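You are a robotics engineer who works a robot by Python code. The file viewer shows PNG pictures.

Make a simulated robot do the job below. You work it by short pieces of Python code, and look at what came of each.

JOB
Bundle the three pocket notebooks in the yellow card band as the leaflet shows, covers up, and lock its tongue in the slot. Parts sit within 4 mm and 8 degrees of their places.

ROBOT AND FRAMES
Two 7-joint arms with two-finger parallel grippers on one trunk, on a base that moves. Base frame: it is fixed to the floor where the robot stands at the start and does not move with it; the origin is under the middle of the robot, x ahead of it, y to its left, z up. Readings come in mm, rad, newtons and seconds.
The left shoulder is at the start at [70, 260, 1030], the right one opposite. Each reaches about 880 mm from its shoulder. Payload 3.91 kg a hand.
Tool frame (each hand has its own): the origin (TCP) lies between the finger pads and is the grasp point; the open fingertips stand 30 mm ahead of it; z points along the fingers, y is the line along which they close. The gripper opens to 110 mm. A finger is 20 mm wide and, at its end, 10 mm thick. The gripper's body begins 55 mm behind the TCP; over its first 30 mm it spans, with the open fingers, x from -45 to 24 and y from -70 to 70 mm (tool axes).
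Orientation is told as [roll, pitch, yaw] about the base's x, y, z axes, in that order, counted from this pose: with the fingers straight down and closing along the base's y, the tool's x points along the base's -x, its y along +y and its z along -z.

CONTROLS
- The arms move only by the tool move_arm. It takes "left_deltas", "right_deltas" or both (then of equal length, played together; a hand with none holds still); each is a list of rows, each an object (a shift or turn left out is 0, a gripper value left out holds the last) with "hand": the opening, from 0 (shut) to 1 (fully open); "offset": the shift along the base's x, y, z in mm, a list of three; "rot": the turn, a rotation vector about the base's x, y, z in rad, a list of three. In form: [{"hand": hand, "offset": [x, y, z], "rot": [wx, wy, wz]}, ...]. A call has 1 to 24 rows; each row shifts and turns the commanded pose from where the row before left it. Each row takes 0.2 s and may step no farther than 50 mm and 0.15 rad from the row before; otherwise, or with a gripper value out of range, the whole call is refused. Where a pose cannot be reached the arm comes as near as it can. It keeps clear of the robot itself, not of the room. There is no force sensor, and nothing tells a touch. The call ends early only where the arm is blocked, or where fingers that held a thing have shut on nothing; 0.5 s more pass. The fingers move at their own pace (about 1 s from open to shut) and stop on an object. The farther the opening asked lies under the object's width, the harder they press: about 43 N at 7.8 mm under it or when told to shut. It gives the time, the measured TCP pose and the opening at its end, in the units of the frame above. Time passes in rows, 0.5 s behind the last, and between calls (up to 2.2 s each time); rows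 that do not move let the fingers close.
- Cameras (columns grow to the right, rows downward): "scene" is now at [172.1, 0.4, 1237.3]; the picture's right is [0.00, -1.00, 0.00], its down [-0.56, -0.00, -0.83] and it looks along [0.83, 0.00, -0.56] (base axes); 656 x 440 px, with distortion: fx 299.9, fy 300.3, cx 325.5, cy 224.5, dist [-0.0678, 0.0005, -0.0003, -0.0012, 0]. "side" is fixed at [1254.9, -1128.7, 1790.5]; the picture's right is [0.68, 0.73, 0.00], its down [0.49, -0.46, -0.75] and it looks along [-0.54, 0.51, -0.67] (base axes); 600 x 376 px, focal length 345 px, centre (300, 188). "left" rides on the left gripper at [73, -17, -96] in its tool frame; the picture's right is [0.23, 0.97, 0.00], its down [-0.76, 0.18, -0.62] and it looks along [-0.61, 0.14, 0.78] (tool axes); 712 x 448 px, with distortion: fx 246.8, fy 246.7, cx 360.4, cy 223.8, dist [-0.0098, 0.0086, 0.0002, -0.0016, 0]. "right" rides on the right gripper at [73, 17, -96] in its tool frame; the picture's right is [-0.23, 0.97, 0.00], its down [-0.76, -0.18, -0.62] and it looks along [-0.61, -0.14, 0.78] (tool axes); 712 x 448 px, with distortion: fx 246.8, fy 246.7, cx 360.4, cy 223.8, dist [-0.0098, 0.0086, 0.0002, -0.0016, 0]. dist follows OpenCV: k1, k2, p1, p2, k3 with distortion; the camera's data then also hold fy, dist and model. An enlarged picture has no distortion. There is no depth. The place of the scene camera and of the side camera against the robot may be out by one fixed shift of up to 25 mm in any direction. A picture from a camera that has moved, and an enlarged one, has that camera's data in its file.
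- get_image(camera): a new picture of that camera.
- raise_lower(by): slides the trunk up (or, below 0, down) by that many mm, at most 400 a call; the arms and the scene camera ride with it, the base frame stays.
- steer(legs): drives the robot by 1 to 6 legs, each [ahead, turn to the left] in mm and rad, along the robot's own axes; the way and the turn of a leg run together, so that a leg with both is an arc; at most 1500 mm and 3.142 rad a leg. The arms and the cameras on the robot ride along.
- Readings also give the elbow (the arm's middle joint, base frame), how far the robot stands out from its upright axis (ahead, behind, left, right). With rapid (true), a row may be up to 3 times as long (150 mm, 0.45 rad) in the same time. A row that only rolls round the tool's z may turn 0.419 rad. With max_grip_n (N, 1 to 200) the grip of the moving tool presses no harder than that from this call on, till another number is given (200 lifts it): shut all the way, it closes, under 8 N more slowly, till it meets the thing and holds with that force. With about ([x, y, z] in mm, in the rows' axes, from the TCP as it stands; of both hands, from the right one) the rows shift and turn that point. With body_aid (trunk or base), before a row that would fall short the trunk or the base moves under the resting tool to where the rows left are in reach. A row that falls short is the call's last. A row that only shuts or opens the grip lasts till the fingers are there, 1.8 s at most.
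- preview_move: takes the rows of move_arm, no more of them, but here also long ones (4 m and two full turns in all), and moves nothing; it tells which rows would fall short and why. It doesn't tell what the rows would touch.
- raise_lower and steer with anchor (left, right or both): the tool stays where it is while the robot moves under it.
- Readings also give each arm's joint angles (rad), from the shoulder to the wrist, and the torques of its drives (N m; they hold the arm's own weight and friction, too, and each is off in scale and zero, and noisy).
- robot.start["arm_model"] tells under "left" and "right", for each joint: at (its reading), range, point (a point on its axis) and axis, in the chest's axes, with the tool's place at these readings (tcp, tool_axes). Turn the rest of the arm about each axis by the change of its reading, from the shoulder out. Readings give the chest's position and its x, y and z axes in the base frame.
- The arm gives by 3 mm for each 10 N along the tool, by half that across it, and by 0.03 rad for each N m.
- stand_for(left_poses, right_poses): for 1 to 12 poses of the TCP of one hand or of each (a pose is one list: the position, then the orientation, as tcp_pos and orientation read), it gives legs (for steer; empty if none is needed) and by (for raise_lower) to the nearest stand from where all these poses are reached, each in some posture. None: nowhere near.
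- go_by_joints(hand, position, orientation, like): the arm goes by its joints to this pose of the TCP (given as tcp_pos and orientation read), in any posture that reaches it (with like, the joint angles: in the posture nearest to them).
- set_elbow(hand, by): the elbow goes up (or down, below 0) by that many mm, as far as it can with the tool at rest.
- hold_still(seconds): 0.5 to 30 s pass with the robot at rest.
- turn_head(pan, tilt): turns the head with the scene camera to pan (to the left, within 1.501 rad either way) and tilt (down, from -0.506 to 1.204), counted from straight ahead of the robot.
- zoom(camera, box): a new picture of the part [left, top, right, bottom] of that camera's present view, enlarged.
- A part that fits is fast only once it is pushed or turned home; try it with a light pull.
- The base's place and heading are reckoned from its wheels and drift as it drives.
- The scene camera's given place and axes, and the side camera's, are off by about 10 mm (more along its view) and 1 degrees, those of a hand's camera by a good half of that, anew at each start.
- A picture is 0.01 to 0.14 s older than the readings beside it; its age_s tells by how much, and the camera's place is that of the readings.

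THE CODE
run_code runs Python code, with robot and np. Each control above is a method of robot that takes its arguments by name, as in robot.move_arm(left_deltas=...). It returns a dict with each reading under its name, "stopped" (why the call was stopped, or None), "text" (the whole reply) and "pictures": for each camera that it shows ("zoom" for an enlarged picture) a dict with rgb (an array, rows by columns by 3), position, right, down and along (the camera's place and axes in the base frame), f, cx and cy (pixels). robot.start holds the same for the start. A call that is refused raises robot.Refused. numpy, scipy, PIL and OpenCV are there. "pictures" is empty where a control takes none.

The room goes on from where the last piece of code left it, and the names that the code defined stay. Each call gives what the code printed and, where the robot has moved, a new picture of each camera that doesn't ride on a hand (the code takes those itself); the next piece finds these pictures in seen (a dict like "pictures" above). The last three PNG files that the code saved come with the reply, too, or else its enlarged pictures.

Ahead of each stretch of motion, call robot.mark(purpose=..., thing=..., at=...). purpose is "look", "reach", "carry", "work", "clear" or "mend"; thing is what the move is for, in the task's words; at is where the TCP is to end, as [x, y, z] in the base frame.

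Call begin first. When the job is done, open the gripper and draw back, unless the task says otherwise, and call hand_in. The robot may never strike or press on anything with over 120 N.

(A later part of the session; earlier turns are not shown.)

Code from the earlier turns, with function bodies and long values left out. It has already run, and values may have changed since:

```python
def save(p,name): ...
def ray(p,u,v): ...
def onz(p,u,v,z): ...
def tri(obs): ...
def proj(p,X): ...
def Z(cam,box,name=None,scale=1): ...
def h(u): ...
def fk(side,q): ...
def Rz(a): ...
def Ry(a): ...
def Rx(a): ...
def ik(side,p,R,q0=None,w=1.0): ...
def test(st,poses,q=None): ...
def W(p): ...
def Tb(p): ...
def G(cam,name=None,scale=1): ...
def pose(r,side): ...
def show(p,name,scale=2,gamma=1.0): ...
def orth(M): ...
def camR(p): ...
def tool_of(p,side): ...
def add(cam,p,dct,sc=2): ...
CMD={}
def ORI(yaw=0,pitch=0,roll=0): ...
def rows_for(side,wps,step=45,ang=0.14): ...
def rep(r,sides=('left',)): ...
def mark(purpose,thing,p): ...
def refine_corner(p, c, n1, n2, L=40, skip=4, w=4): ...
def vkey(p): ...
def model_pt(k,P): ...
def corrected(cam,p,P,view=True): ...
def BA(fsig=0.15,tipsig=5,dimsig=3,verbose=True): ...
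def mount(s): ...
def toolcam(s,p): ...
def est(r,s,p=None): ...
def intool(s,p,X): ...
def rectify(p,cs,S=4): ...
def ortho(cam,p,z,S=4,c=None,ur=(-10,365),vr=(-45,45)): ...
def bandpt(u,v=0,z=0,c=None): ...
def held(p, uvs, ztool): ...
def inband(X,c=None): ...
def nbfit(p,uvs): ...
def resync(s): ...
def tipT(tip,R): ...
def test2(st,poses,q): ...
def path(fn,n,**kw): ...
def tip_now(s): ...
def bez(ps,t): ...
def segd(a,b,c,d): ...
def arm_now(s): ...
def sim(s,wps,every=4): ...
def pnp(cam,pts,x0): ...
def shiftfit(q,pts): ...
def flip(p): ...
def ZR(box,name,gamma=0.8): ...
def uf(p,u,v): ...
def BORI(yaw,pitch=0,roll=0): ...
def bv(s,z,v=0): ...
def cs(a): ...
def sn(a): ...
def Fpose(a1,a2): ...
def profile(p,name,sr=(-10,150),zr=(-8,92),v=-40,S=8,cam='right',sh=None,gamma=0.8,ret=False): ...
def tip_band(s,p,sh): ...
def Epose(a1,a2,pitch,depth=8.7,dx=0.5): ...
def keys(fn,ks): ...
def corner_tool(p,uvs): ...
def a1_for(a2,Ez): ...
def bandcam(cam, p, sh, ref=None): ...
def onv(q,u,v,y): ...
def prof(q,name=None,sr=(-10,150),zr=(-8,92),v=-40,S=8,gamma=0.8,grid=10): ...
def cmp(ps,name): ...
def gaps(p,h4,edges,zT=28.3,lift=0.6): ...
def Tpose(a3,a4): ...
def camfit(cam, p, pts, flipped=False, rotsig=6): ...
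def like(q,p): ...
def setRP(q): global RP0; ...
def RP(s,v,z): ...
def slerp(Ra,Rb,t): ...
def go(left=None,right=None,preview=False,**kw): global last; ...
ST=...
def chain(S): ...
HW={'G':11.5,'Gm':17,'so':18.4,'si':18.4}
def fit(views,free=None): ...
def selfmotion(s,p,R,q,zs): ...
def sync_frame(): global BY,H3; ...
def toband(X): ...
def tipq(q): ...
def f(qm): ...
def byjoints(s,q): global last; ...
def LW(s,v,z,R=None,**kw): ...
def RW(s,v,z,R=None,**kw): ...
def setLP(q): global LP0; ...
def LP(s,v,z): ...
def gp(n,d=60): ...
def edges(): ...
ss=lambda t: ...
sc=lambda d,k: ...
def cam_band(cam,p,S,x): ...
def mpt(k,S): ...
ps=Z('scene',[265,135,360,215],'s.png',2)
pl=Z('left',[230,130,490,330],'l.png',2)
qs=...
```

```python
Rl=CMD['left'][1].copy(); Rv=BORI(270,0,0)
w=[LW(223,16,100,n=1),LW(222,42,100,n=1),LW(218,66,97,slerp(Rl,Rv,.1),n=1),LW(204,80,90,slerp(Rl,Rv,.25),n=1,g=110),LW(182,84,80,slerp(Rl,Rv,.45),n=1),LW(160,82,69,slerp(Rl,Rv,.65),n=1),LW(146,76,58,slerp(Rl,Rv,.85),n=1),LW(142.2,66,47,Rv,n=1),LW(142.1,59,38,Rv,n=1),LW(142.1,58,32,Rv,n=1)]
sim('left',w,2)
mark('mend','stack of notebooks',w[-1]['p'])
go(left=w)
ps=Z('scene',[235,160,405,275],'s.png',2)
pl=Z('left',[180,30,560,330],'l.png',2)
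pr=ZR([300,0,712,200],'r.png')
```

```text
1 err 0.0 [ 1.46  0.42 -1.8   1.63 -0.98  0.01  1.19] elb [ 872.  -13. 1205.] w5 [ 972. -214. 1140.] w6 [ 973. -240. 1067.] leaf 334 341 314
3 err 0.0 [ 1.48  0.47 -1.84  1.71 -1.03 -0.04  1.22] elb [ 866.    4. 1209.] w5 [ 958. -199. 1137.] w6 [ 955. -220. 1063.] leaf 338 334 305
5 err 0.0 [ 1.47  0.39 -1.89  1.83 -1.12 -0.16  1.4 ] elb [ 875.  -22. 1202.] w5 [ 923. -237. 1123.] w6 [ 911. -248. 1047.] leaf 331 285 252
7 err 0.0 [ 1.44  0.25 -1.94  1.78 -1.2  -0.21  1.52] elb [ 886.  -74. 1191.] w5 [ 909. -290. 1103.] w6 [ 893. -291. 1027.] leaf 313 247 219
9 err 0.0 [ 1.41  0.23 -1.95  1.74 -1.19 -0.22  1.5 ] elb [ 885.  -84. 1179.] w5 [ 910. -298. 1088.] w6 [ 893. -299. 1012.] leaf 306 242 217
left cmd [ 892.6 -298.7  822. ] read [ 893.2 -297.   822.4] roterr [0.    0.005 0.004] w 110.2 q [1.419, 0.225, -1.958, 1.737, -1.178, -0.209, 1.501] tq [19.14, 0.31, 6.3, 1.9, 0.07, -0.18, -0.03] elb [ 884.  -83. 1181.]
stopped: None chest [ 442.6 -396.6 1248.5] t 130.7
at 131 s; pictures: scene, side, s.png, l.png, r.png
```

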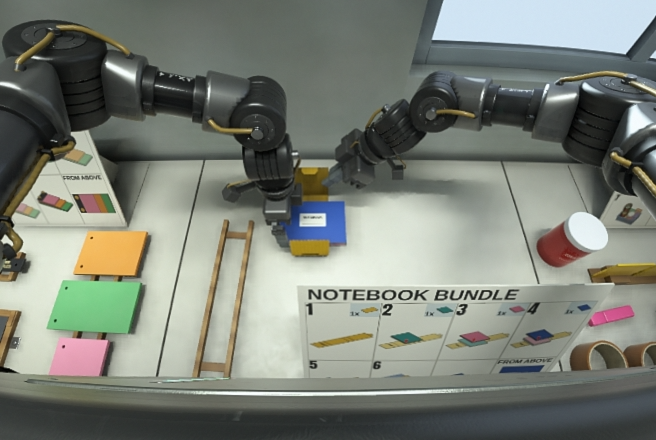

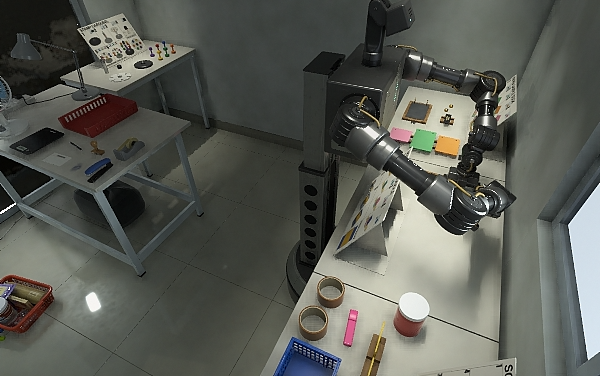

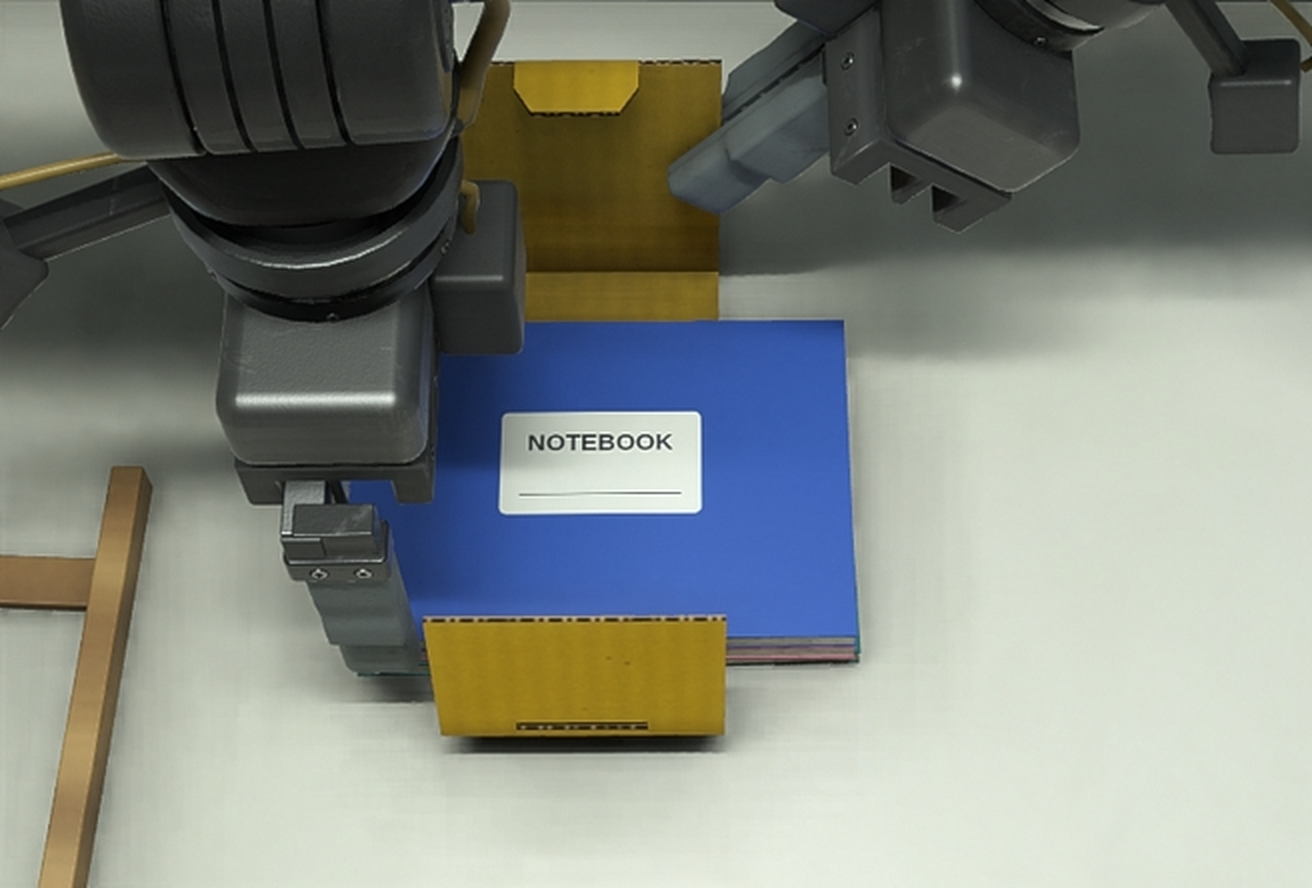

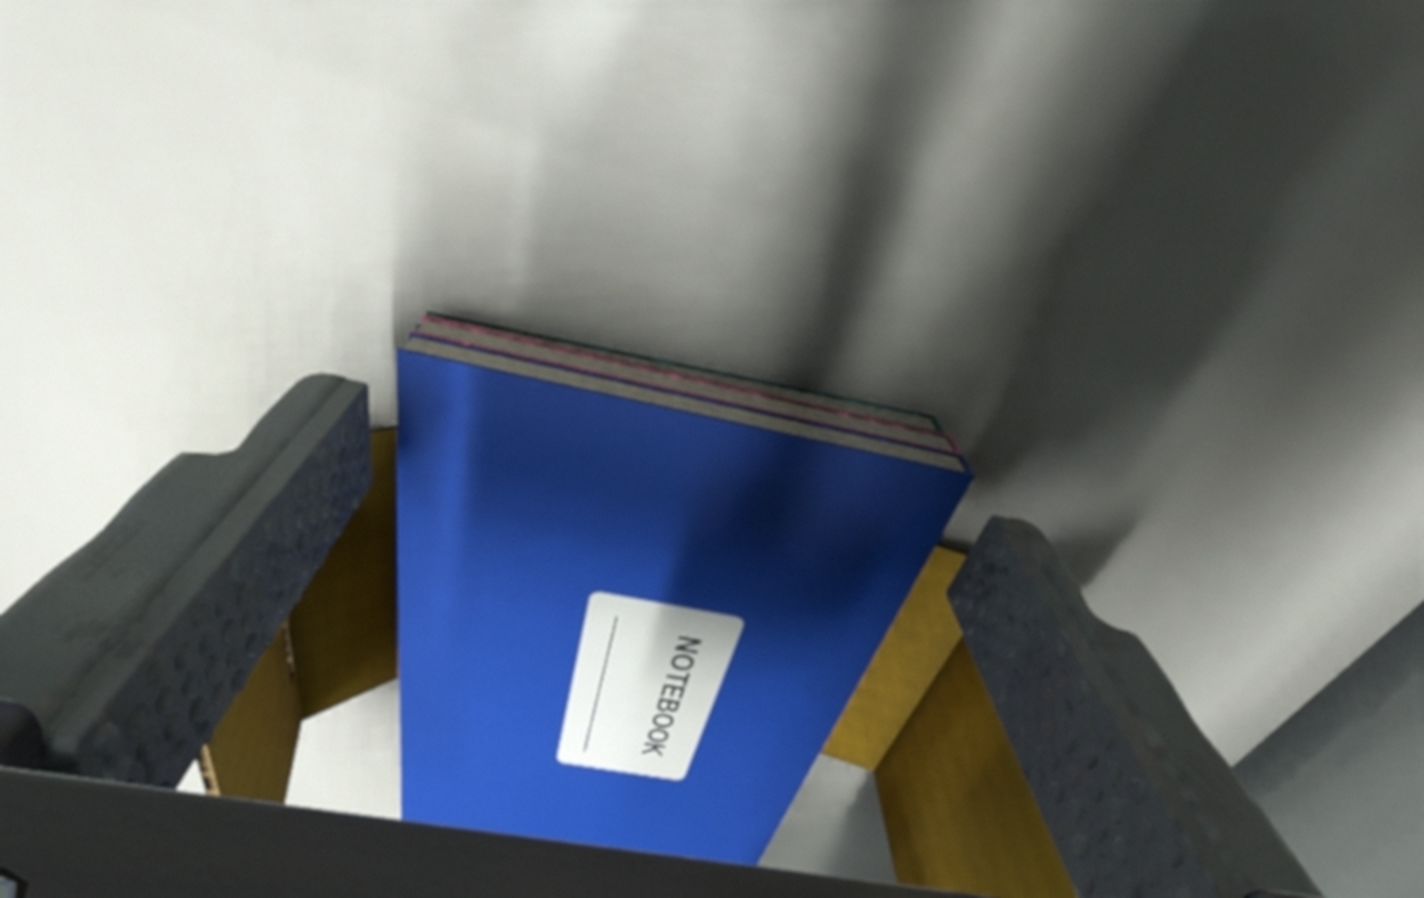

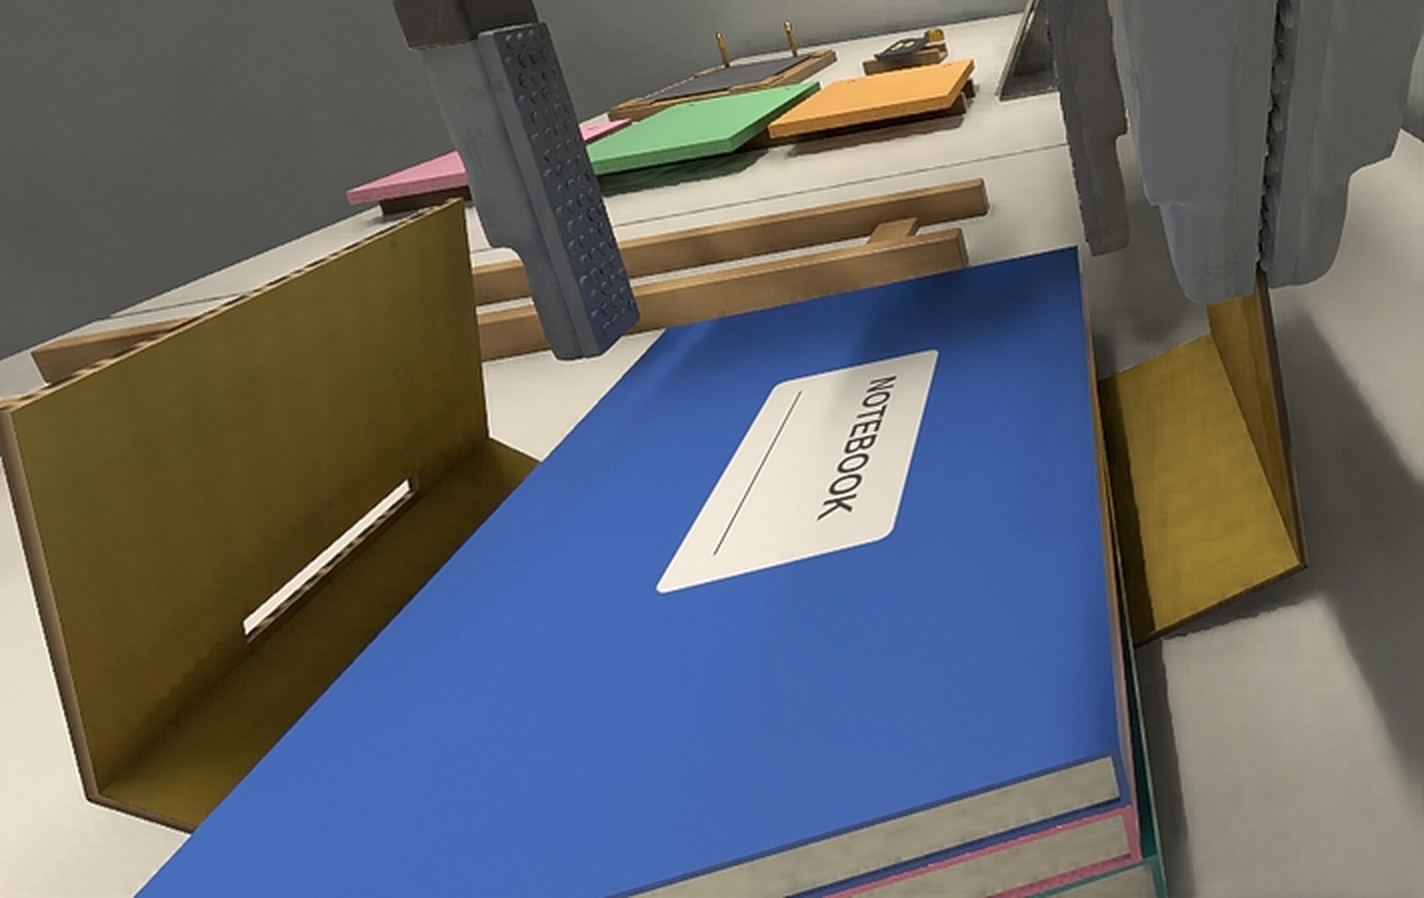

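```python
ST['roll']=0;ST['dz']=0;ST['pit']=0
FL=[k for k in ST if k not in('roll','dz','pit','a5')]
RB={'h4:R:i':(1300,564),'h4:L:i':(1211,333),'h1:R:i':(100,794),'h1:L:i':(488,437),'F:L:i':(462,201),'F:R:i':(12,411),'si:R:i':(243,621),'so:R:i':(248,643),'si:L:i':(415,473),'so:L:i':(417,489)}
qs=fit([('left',pl,False,{'b:NL:1':(397,348),'b:FL:1':(973,476),'p:NL:1':(413,332),'p:NL:0':(425,316),'t:FL:0':(935,415),'h4:R:i':(873,769),'h1:R:i':(302,719)}),
 ('scene',ps,False,{'h5:R:m':(722,62),'G:L:m':(529,114),'G:R:m':(619,114),'h4:R:i':(718,271),'b:FR:1':(844,321),'b:NR:1':(856,637),'F:L:m':(423,620),'F:R:m':(727,618),'h1:L:o':(441,736),'h1:R:o':(724,735),'t:NL:0':(358,675),'t:NR:0':(859,662)}),
 ('right',pr,True,{'b:FR:1':(1116,748),'b:FL:1':(1077,246),'b:NL:1':(666,329),'b:FR:0':(1129,805),'p:FR:1':(1130,807),'p:FR:0':(1141,860),'t:FR:1':(1158,856),**RB})],free=FL)
edges(); sync_frame(); setLP(qs[0]); setRP(qs[2])
```

```text
x=946.3(0.9) y=-354.3(0.9) yaw=-0.4(0.2) a1=56.6(0.6) a2=45.6(0.6) a3=11.7(0.7) a4=78.5(0.6) ts=0.8(0.2) tv=-5.4(0.2) ty=1.2(0.1) ps=0.5(0.2) pv=-4.4(0.2) py=0.0(0.1) bs=0.3(0.2) bv=-4.3(0.2) by=0.0(0.1)
left [-0.5  0.3  1.8 -5.5 -0.6  0.6] tip [143.3  56.3  30.8] rms 0.3 []
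scene [-0.9  0.2  1.2 -8.5 -0.8  0.4] tip  rms 0.6 [('G:L:m', array([2. , 0.4]))]
right [ 0.6 -0.3  0.9 -5.  -0.7 -0.9] tip [224.4 -33.1  60. ] rms 0.4 []
t far edge at v=-40,+40: [np.float64(196.5), np.float64(194.8)] near edge at v=-17,17 [np.float64(91.0), np.float64(90.3)] v -5.4
p far edge at v=-40,+40: [np.float64(195.5), np.float64(195.5)] near edge at v=-17,17 [np.float64(90.5), np.float64(90.5)] v -4.4
b far edge at v=-40,+40: [np.float64(195.3), np.float64(195.3)] near edge at v=-17,17 [np.float64(90.3), np.float64(90.3)] v -4.3
left rot err deg [-0.27  0.2   0.13]
at 131 s; pictures: none, as the robot has not moved
```

```python
w=[LW(142.6,56.5,26,n=1),LW(142.6,56.5,2.2,n=3),dict(n=1),dict(g=0,n=1),LW(142.3,61.4,2.4,n=3)]
mark('mend','stack of notebooks',w[-1]['p'])
go(left=w)
ps=Z('scene',[235,160,405,275],'s.png',2)
pl=Z('left',[180,30,560,330],'l.png',2)
pr=ZR([300,0,712,200],'r.png')
```

```text
left cmd [ 891.6 -293.6  793.5] read [ 891.3 -293.8  793.3] roterr [-0.    -0.004  0.001] w 104.8 q [1.363, 0.227, -1.979, 1.689, -1.138, -0.257, 1.45] tq [18.11, 0.08, 6.12, 1.73, 0.0, -0.07, -0.02] elb [ 880.  -84. 1160.]
stopped: None chest [ 442.5 -396.7 1248.6] t 133.4
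at 133 s; pictures: scene, side, s.png, l.png, r.png
```

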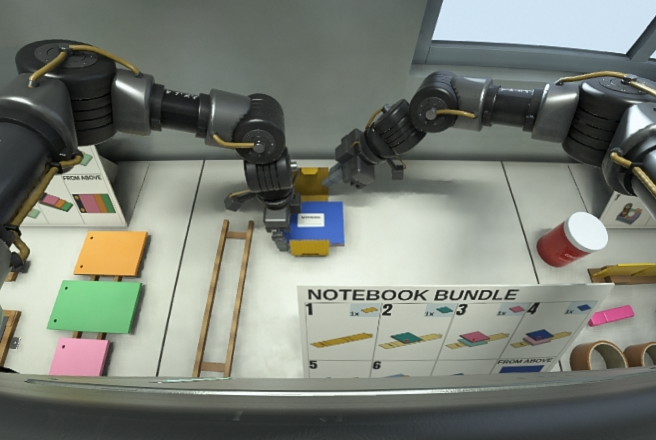

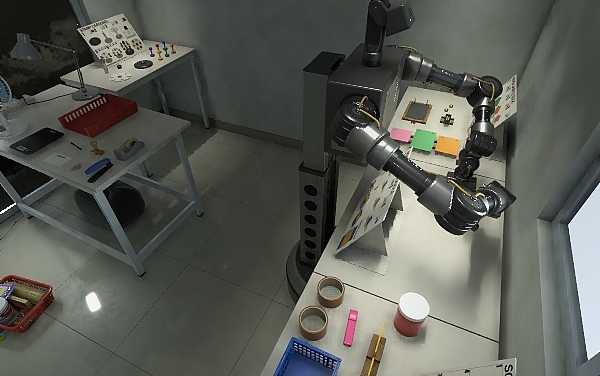

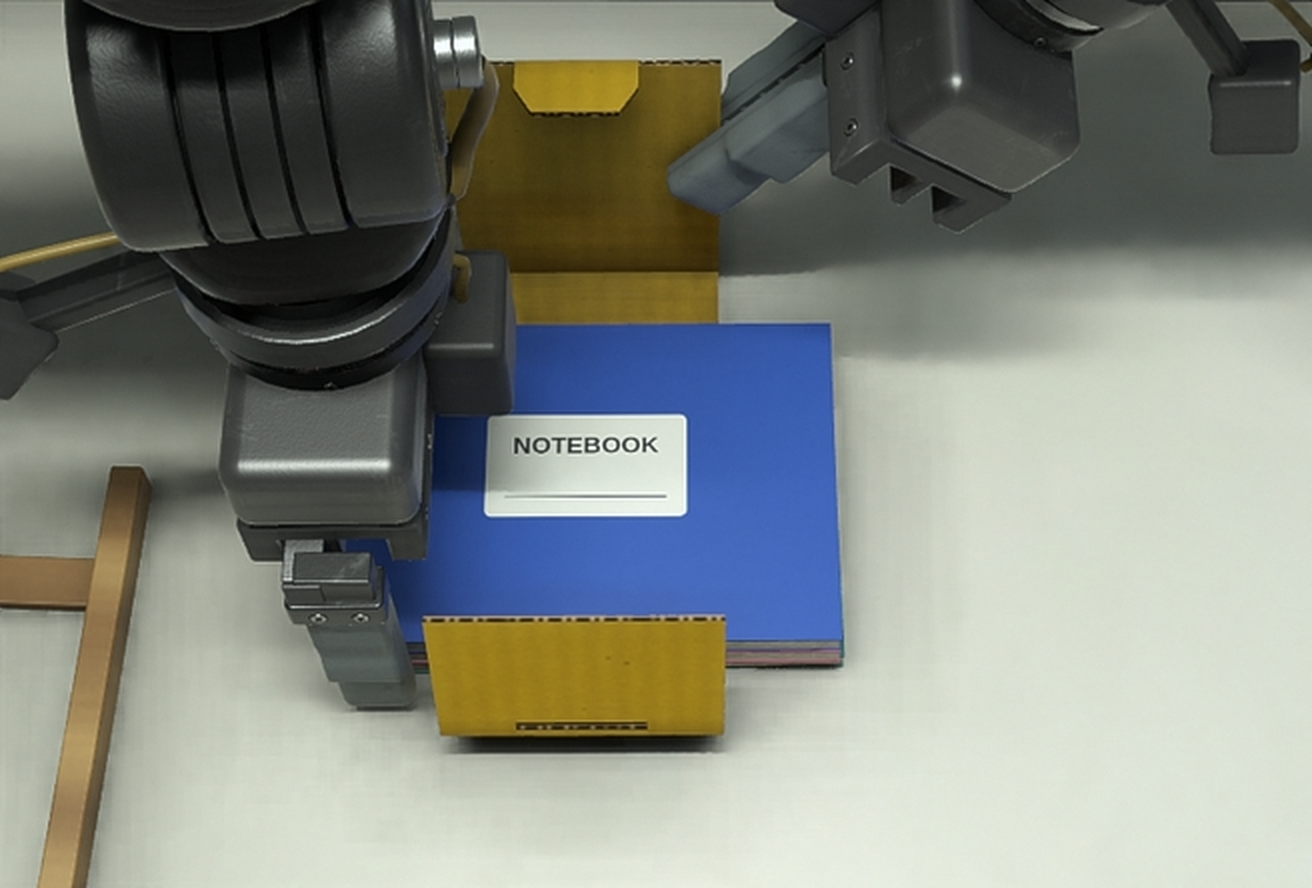

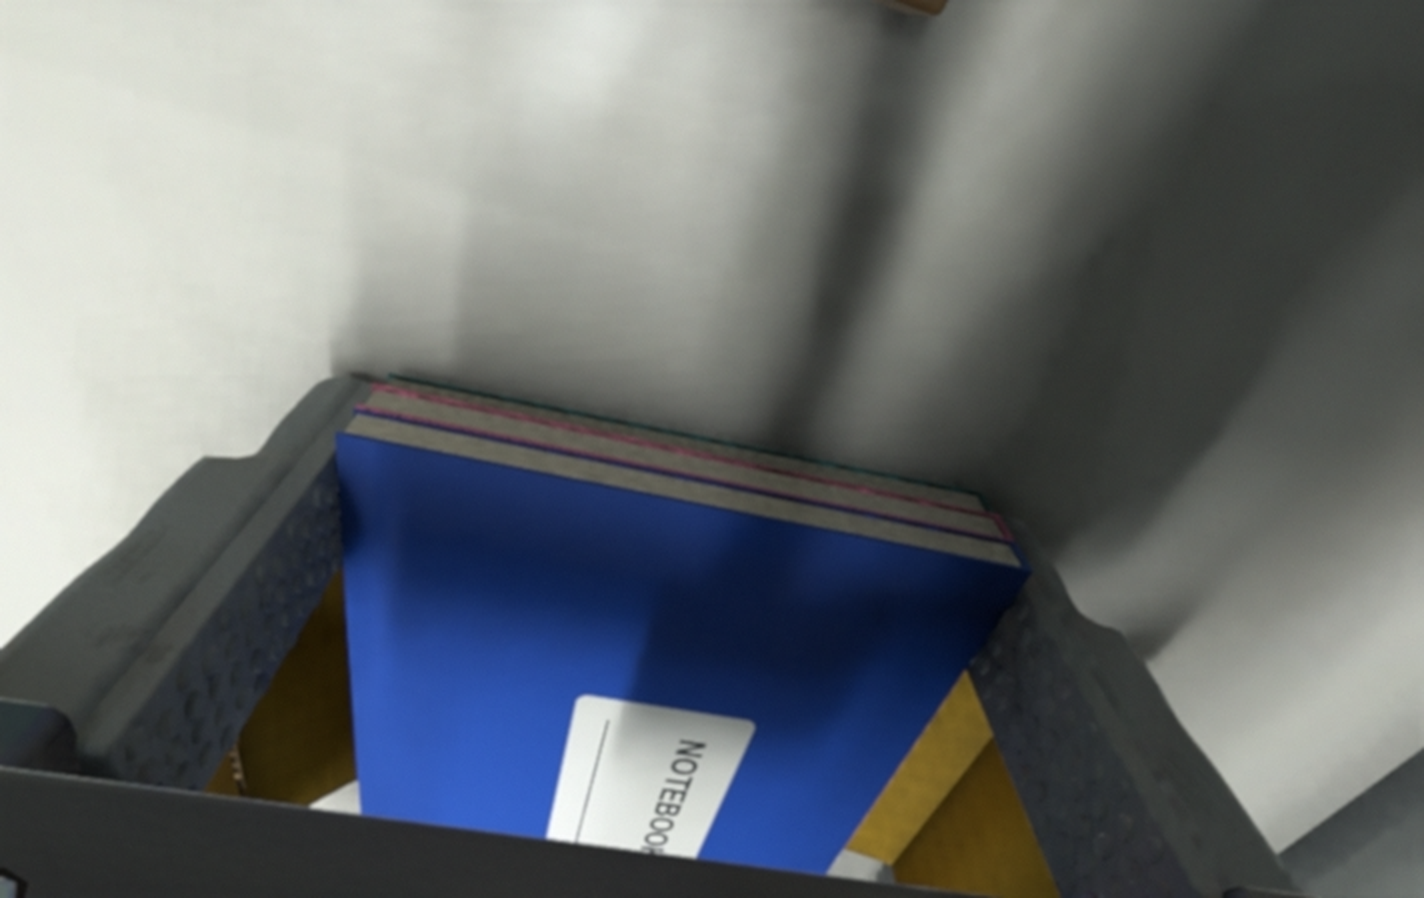

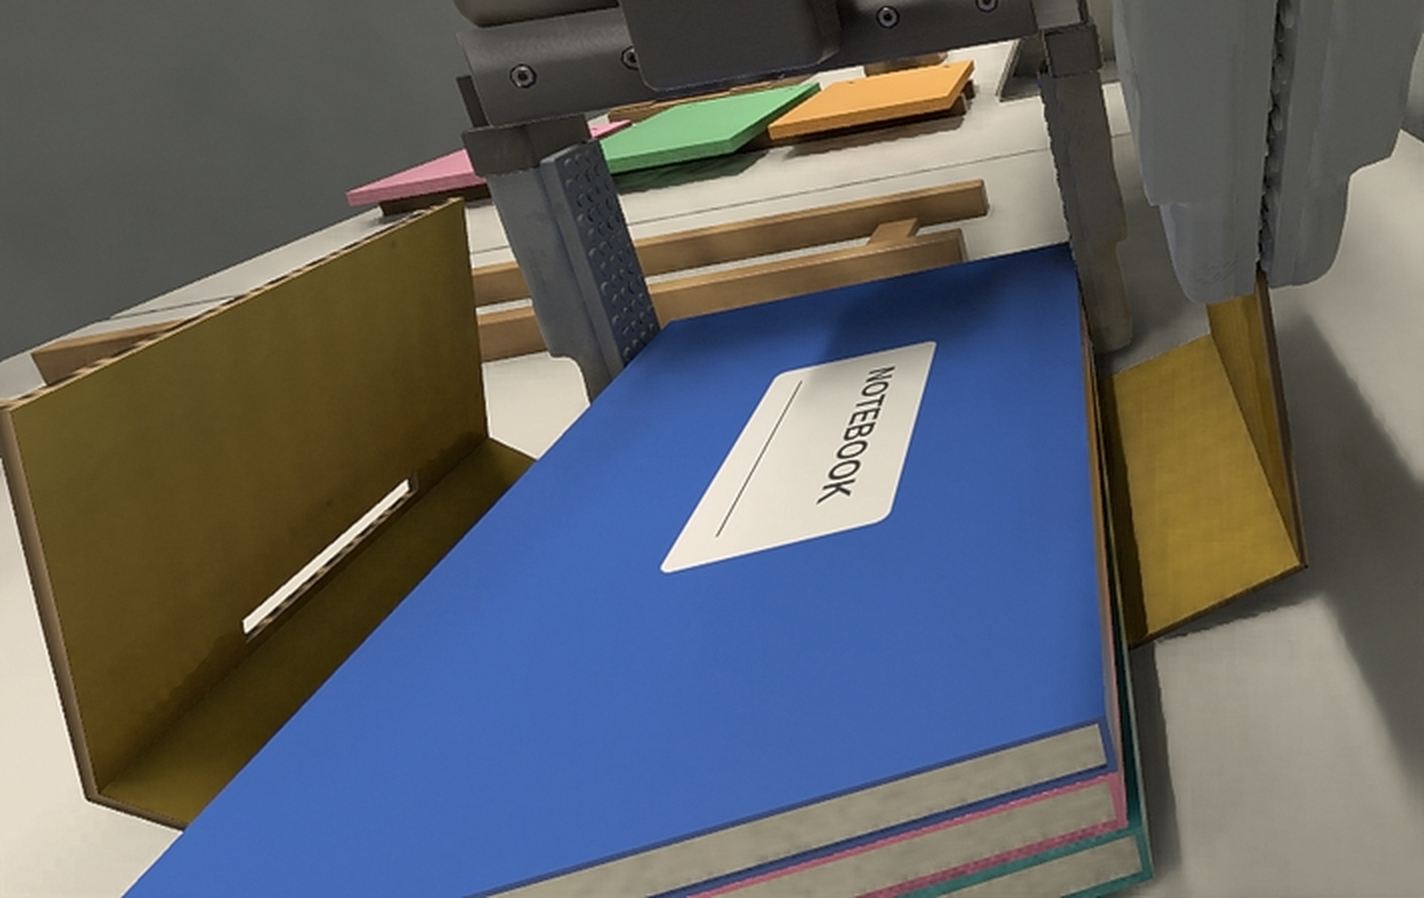

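```python
qs=fit([('left',pl,False,{'b:NL:1':(335,433),'b:FL:1':(1030,570),'p:NL:1':(355,407),'p:NL:0':(371,385),'t:FL:0':(981,493),'t:NL:0':(388,374),'h4:R:i':(893,866)}),
 ('scene',ps,False,{'h5:R:m':(722,62),'h4:R:i':(718,271),'b:FR:1':(830,323),'b:NR:1':(841,640),'F:L:m':(423,620),'F:R:m':(726,618),'h1:L:o':(440,736),'h1:R:o':(724,735),'t:NR:0':(843,666)}),
 ('right',pr,True,{'b:FR:1':(1104,717),'b:FL:1':(1073,241),'b:NL:1':(669,322),'b:FR:0':(1116,770),'p:FR:1':(1118,772),'p:FR:0':(1128,824),'t:FR:1':(1144,822),'t:FR:0':(1153,875),**RB})],free=FL)
edges(); sync_frame(); setLP(qs[0]); setRP(qs[2]); print(LP0,RP0)
```

```text
x=946.8(0.9) y=-354.2(0.9) yaw=-0.3(0.2) a1=56.7(0.7) a2=45.4(0.8) a3=11.7(0.7) a4=78.9(0.7) ts=0.1(0.2) tv=-1.0(0.2) ty=0.7(0.2) ps=-0.7(0.2) pv=-0.1(0.3) py=0.1(0.2) bs=-0.8(0.2) bv=0.0(0.3) by=-0.0(0.1)
left [-0.9  0.2 -0.1 -0.9 -1.1 -1.6] tip [142.   61.    1.7] rms 0.4 []
scene [-0.5  0.3  0.8 -9.1 -0.2  2.2] tip  rms 0.3 []
right [ 0.9 -0.2  1.  -6.5 -1.9  0. ] tip [224.3 -33.2  60.1] rms 0.4 []
t far edge at v=-40,+40: [np.float64(195.6), np.float64(194.6)] near edge at v=-17,17 [np.float64(90.3), np.float64(89.9)] v -1.0
p far edge at v=-40,+40: [np.float64(194.3), np.float64(194.2)] near edge at v=-17,17 [np.float64(89.3), np.float64(89.2)] v -0.1
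b far edge at v=-40,+40: [np.float64(194.2), np.float64(194.2)] near edge at v=-17,17 [np.float64(89.2), np.float64(89.2)] v 0.0
left rot err deg [ 0.01 -0.27  0.09]
[ 749.272 -353.848  761.805] [ 748.383 -352.355  760.501]
at 133 s; pictures: none, as the robot has not moved
```

```python
Rl=CMD['left'][1].copy(); RR=CMD['right'][1].copy(); tr=tip_now('right')
kl=[(149,71,60,0,-3),(171,84,81,0,-8),(201,90,97,0,-14),(231,90,106,-1,-20),(251,78,111,-2,-25),(257,55,113,-2,-29),(255,28,113,-1,-32),(249,8,113,1,-34),(241,0,113,3,-35),(235,-2,113,5,-35)]
wl=[dict(g=110,n=1),LW(142,61,20,n=1),LW(142,62,39,n=1)]+[LW(s,v,z,BORI(270,p,r),n=1,**({'g':0} if i==1 else {})) for i,(s,v,z,p,r) in enumerate(kl)]
a0=ST['a3']
wr=[dict(n=3)]+path(lambda t:(tr+bv(29.4*(cs(a0+(35-a0)*t)-cs(a0)),29.4*(sn(a0+(35-a0)*t)-sn(a0))),RR),6)
sim('left',wl[1:],2)
SP=np.array([6.5,-6.5,-3.])
def LC(s,v,z,R,**kw): return dict(p=tipT(LP(s,v,z)-R@SP,R),R=R,**kw)
def RC(s,v,z,R,**kw): return dict(p=tipT(RP(s,v,z)-R@SP,R),R=R,**kw)
def onT(a3,aT,d,gap=4.2):
    return np.array([196.7+29.4*cs(a3)+d*cs(aT)+gap*sn(aT),-0.9+29.4*sn(a3)+d*sn(aT)-gap*cs(aT)])
print('push'); sim('left',wl[1:]+[LC(onT(a3,aT,90)[0],5,onT(a3,aT,90)[1],BORI(270,0,-45)) for a3,aT in[(50,110),(65,135),(80,160),(90,180)]],2)
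print('right'); sim('right',[RW(220,-70,80),RW(150,-80,75),RW(80,-80,60),RW(45,-60,48),RW(48,-27,43),RC(80,-33,38,RR),RC(76,-33,21,RR)],1)
go(left=wl,right=wr,preview=True)
```

```text
1 err 0.0 [ 1.43  0.24 -1.94  1.77 -1.2  -0.21  1.51] elb [ 884.  -77. 1186.] w5 [ 908. -292. 1097.] w6 [ 892. -293. 1021.] leaf 310 244 217
3 err 0.0 [ 1.49  0.42 -1.88  1.82 -1.12 -0.12  1.37] elb [ 872.  -14. 1212.] w5 [ 930. -228. 1137.] w6 [ 921. -240. 1061.] leaf 334 299 265
5 err 0.0 [ 1.49  0.53 -1.82  1.66 -0.97  0.04  1.12] elb [ 856.   26. 1215.] w5 [ 973. -165. 1148.] w6 [ 977. -190. 1075.] leaf 343 366 340
7 err 0.0 [ 1.44  0.52 -1.77  1.56 -0.85  0.12  1.05] elb [ 856.   22. 1199.] w5 [ 989. -160. 1136.] w6 [ 999. -194. 1067.] leaf 340 378 356
9 err 0.0 [ 1.4   0.45 -1.74  1.52 -0.81  0.18  1.06] elb [ 863.   -1. 1185.] w5 [ 993. -187. 1124.] w6 [1003. -224. 1057.] leaf 333 365 346
11 err 0.0 [ 1.4   0.43 -1.74  1.49 -0.83  0.24  1.06] elb [ 866.   -9. 1183.] w5 [ 995. -195. 1122.] w6 [1004. -232. 1054.] leaf 330 362 345
push
1 err 0.0 [ 1.43  0.24 -1.94  1.77 -1.2  -0.21  1.51] elb [ 884.  -77. 1186.] w5 [ 908. -292. 1097.] w6 [ 892. -293. 1021.] leaf 310 244 217
3 err 0.0 [ 1.49  0.42 -1.88  1.82 -1.12 -0.12  1.37] elb [ 872.  -14. 1212.] w5 [ 930. -228. 1137.] w6 [ 921. -240. 1061.] leaf 334 299 265
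5 err 0.0 [ 1.49  0.53 -1.82  1.66 -0.97  0.04  1.12] elb [ 856.   26. 1215.] w5 [ 973. -165. 1148.] w6 [ 977. -190. 1075.] leaf 343 366 340
7 err 0.0 [ 1.44  0.52 -1.77  1.56 -0.85  0.12  1.05] elb [ 856.   22. 1199.] w5 [ 989. -160. 1136.] w6 [ 999. -194. 1067.] leaf 340 378 356
9 err 0.0 [ 1.4   0.45 -1.74  1.52 -0.81  0.18  1.06] elb [ 863.   -1. 1185.] w5 [ 993. -187. 1124.] w6 [1003. -224. 1057.] leaf 333 365 346
11 err 0.0 [ 1.4   0.43 -1.74  1.49 -0.83  0.24  1.06] elb [ 866.   -9. 1183.] w5 [ 995. -195. 1122.] w6 [1004. -232. 1054.] leaf 330 362 345
13 err 0.0 [ 1.21  0.64 -1.7   1.86 -0.6  -0.01  1.05] elb [ 817.   61. 1132.] w5 [ 906. -146. 1067.] w6 [ 905. -201. 1012.] leaf 340 306 269
15 err 0.0 [ 1.08  0.64 -1.75  1.86 -0.5  -0.1   0.93] elb [ 797.   62. 1091.] w5 [ 870. -143. 1004.] w6 [ 863. -201.  953.] leaf 335 280 245
right
0 err 0.0 [ 1.28  0.45 -1.72  1.57 -0.7   0.08  1.04] elb [ 847. -799. 1144.] w5 [ 962. -607. 1074.] w6 [ 967. -561. 1012.] leaf 166 214 289
1 err 0.0 [ 1.23  0.55 -1.74  1.84 -0.67 -0.1   1.1 ] elb [ 826. -833. 1132.] w5 [ 904. -622. 1065.] w6 [ 897. -571. 1007.] leaf 155 195 221
2 err 0.0 [ 1.15  0.59 -1.77  2.03 -0.62 -0.29  1.12] elb [ 808. -847. 1108.] w5 [ 847. -625. 1044.] w6 [ 827. -571.  992.] leaf 136 161 154
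3 err 0.0 [ 1.09  0.55 -1.79  2.08 -0.6  -0.41  1.14] elb [ 806. -831. 1087.] w5 [ 820. -605. 1027.] w6 [ 792. -550.  980.] leaf 120 143 123
4 err 0.0 [ 1.08  0.45 -1.78  2.02 -0.61 -0.43  1.17] elb [ 818. -799. 1078.] w5 [ 825. -572. 1022.] w6 [ 795. -517.  975.] leaf 118 148 127
5 err 0.0 [ 1.1   0.45 -1.77  1.94 -0.61 -0.36  1.14] elb [ 822. -796. 1083.] w5 [ 845. -571. 1021.] w6 [ 821. -517.  972.] leaf 123 161 152
6 err 0.0 [ 1.07  0.44 -1.79  1.91 -0.58 -0.36  1.1 ] elb [ 817. -795. 1072.] w5 [ 841. -572. 1003.] w6 [ 817. -517.  955.] leaf 113 153 155
13 rows: every row is in reach
at 133 s; pictures: scene, side
```

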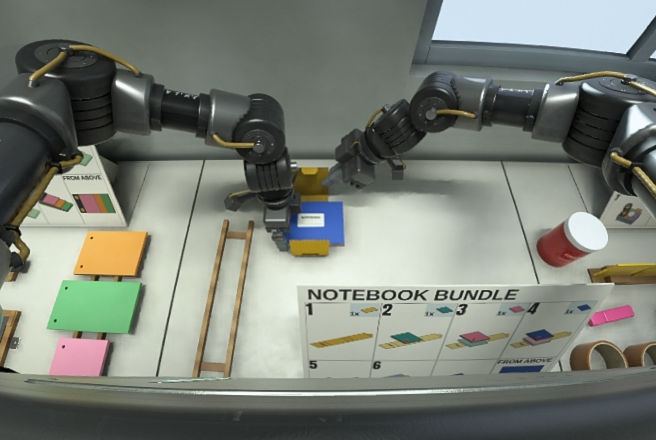

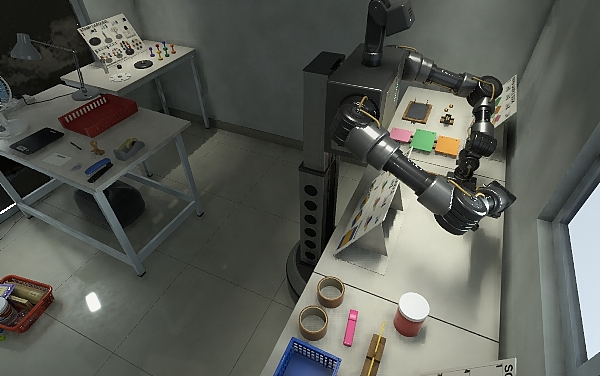

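```python
mark('reach','top panel of the card band',wl[-1]['p'])
r=go(left=wl[:8]+[LW(259,66,113,BORI(270,-2,-28),n=1)],right=wr)
print(r['left_opening'] if 'left_opening' in r else [k for k in r if 'left' in k])
pl=Z('left',[130,60,560,400],'l.png',2)
ps=Z('scene',[235,140,405,275],'s.png',2)
```

```text
left cmd [1007.7 -275.2  901.3] read [1007.3 -275.8  903.4] roterr [ 0.003 -0.001 -0.003] w 67.9 q [1.45, 0.532, -1.768, 1.564, -0.873, 0.122, 1.042] tq [20.64, 0.76, 7.76, 1.1, 0.88, -0.06, 0.07] elb [ 853.   25. 1200.]
right cmd [ 967.7 -405.6  854.9] read [ 969.3 -406.1  853.7] roterr [-0.005 -0.002 -0.001] w 0.8 q [1.264, 0.365, -1.723, 1.515, -0.691, 0.044, 1.059] tq [15.99, -0.75, 6.14, 0.95, 1.15, 0.39, -0.17] elb [ 858. -764. 1135.]
stopped: None chest [ 442.7 -396.6 1248.2] t 135.9
['left_tcp_pos', 'left_orientation', 'left_gripper_width', 'left_joint angles', 'left_joint torques', 'left_elbow', "left joints allow a turn about the tool's z of", 'trunk travel left (down, up)']
at 137 s; pictures: scene, side, l.png, s.png
```

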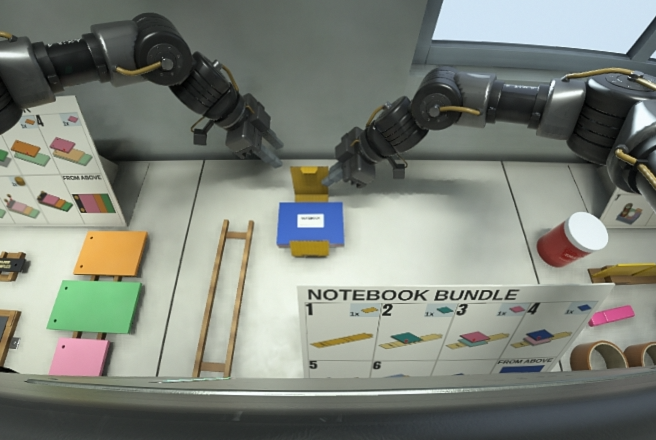

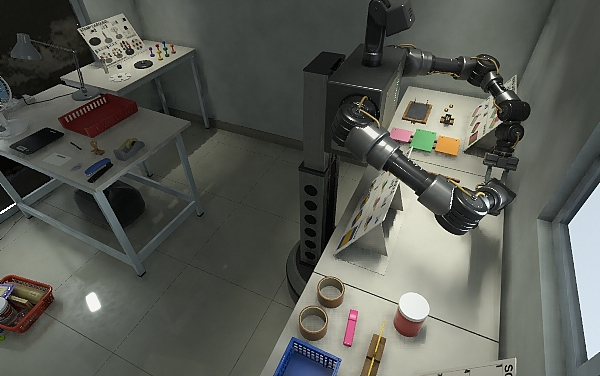

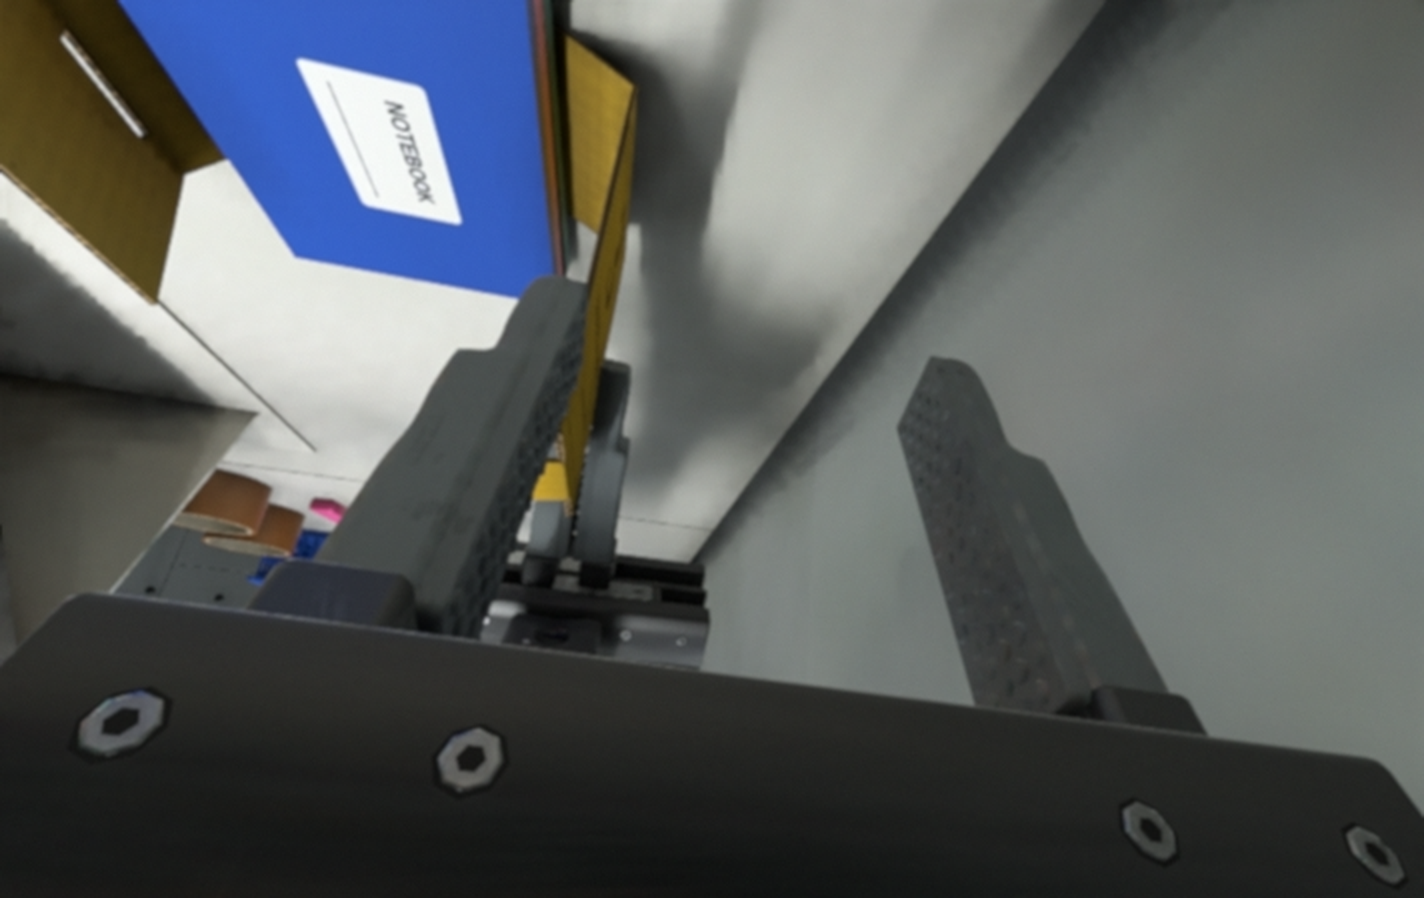

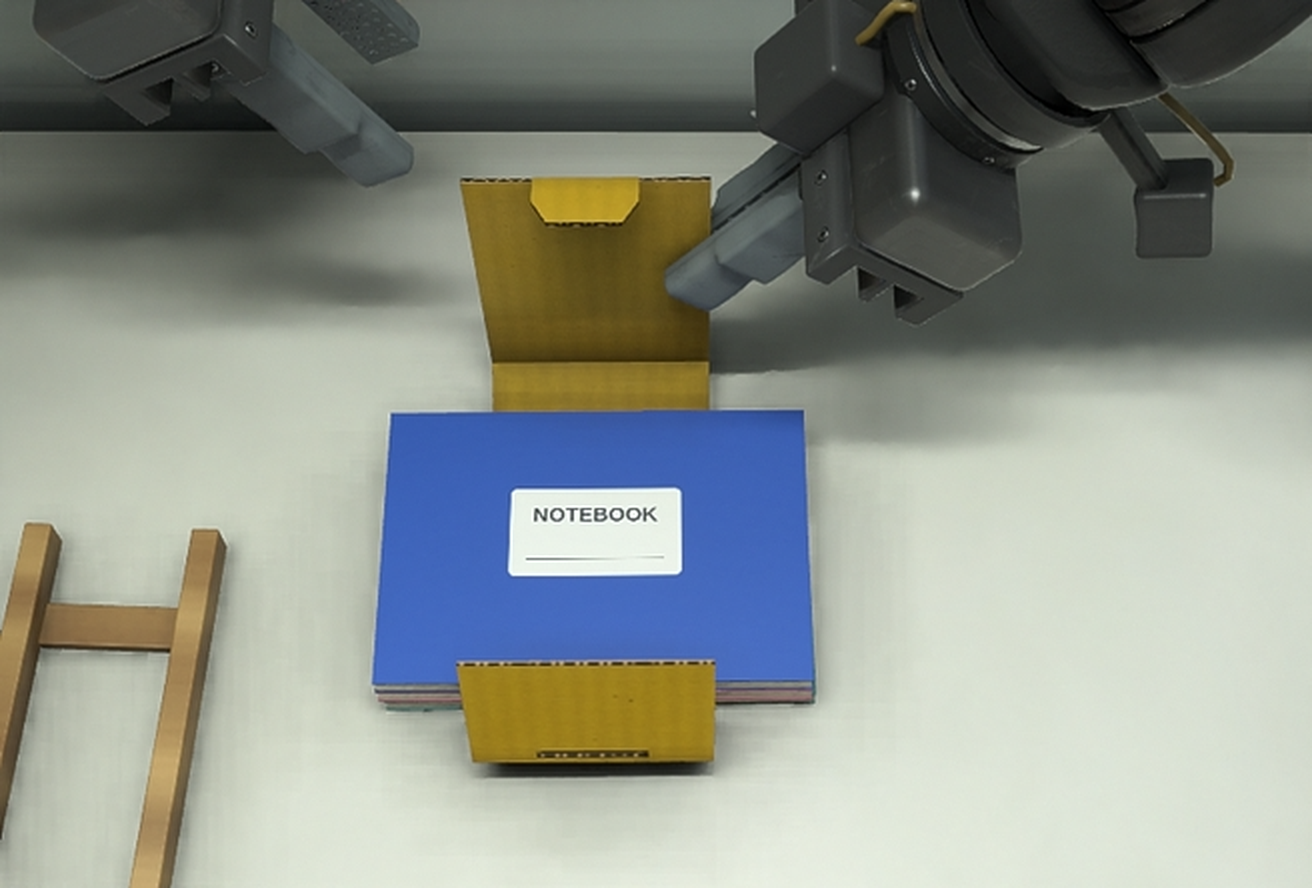

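```python
r=go(left=[dict(g=0,n=1)],max_grip_n=200)
assert r['left_gripper_width']<4, r['left_gripper_width']
go(left=[LW(256,46,113,BORI(270,-2,-30),n=1)]+wl[9:])
pl=Z('left',[130,60,560,400],'l.png',2)
ps=Z('scene',[235,140,405,275],'s.png',2)
pr=ZR([300,0,712,200],'r.png')
```

```text
left cmd [1007.7 -275.2  901.3] read [1008.6 -274.7  901.7] roterr [-0.002  0.001 -0.003] w 0.1 q [1.449, 0.532, -1.768, 1.559, -0.873, 0.126, 1.037] tq [19.56, 0.15, 7.39, 1.22, 0.92, 0.01, 0.03] elb [ 855.   26. 1199.]
stopped: None chest [ 442.8 -396.5 1248.2] t 138.2
left cmd [ 987.  -340.   899.3] read [ 986.4 -339.1  898.2] roterr [ 0.002 -0.     0.001] w 0.1 q [1.4, 0.433, -1.745, 1.499, -0.824, 0.239, 1.063] tq [20.67, 0.23, 7.3, 1.15, 0.96, 0.22, -0.02] elb [ 865.   -8. 1185.]
stopped: None chest [ 442.8 -396.8 1248.7] t 139.5
at 140 s; pictures: scene, side, l.png, s.png, r.png
```

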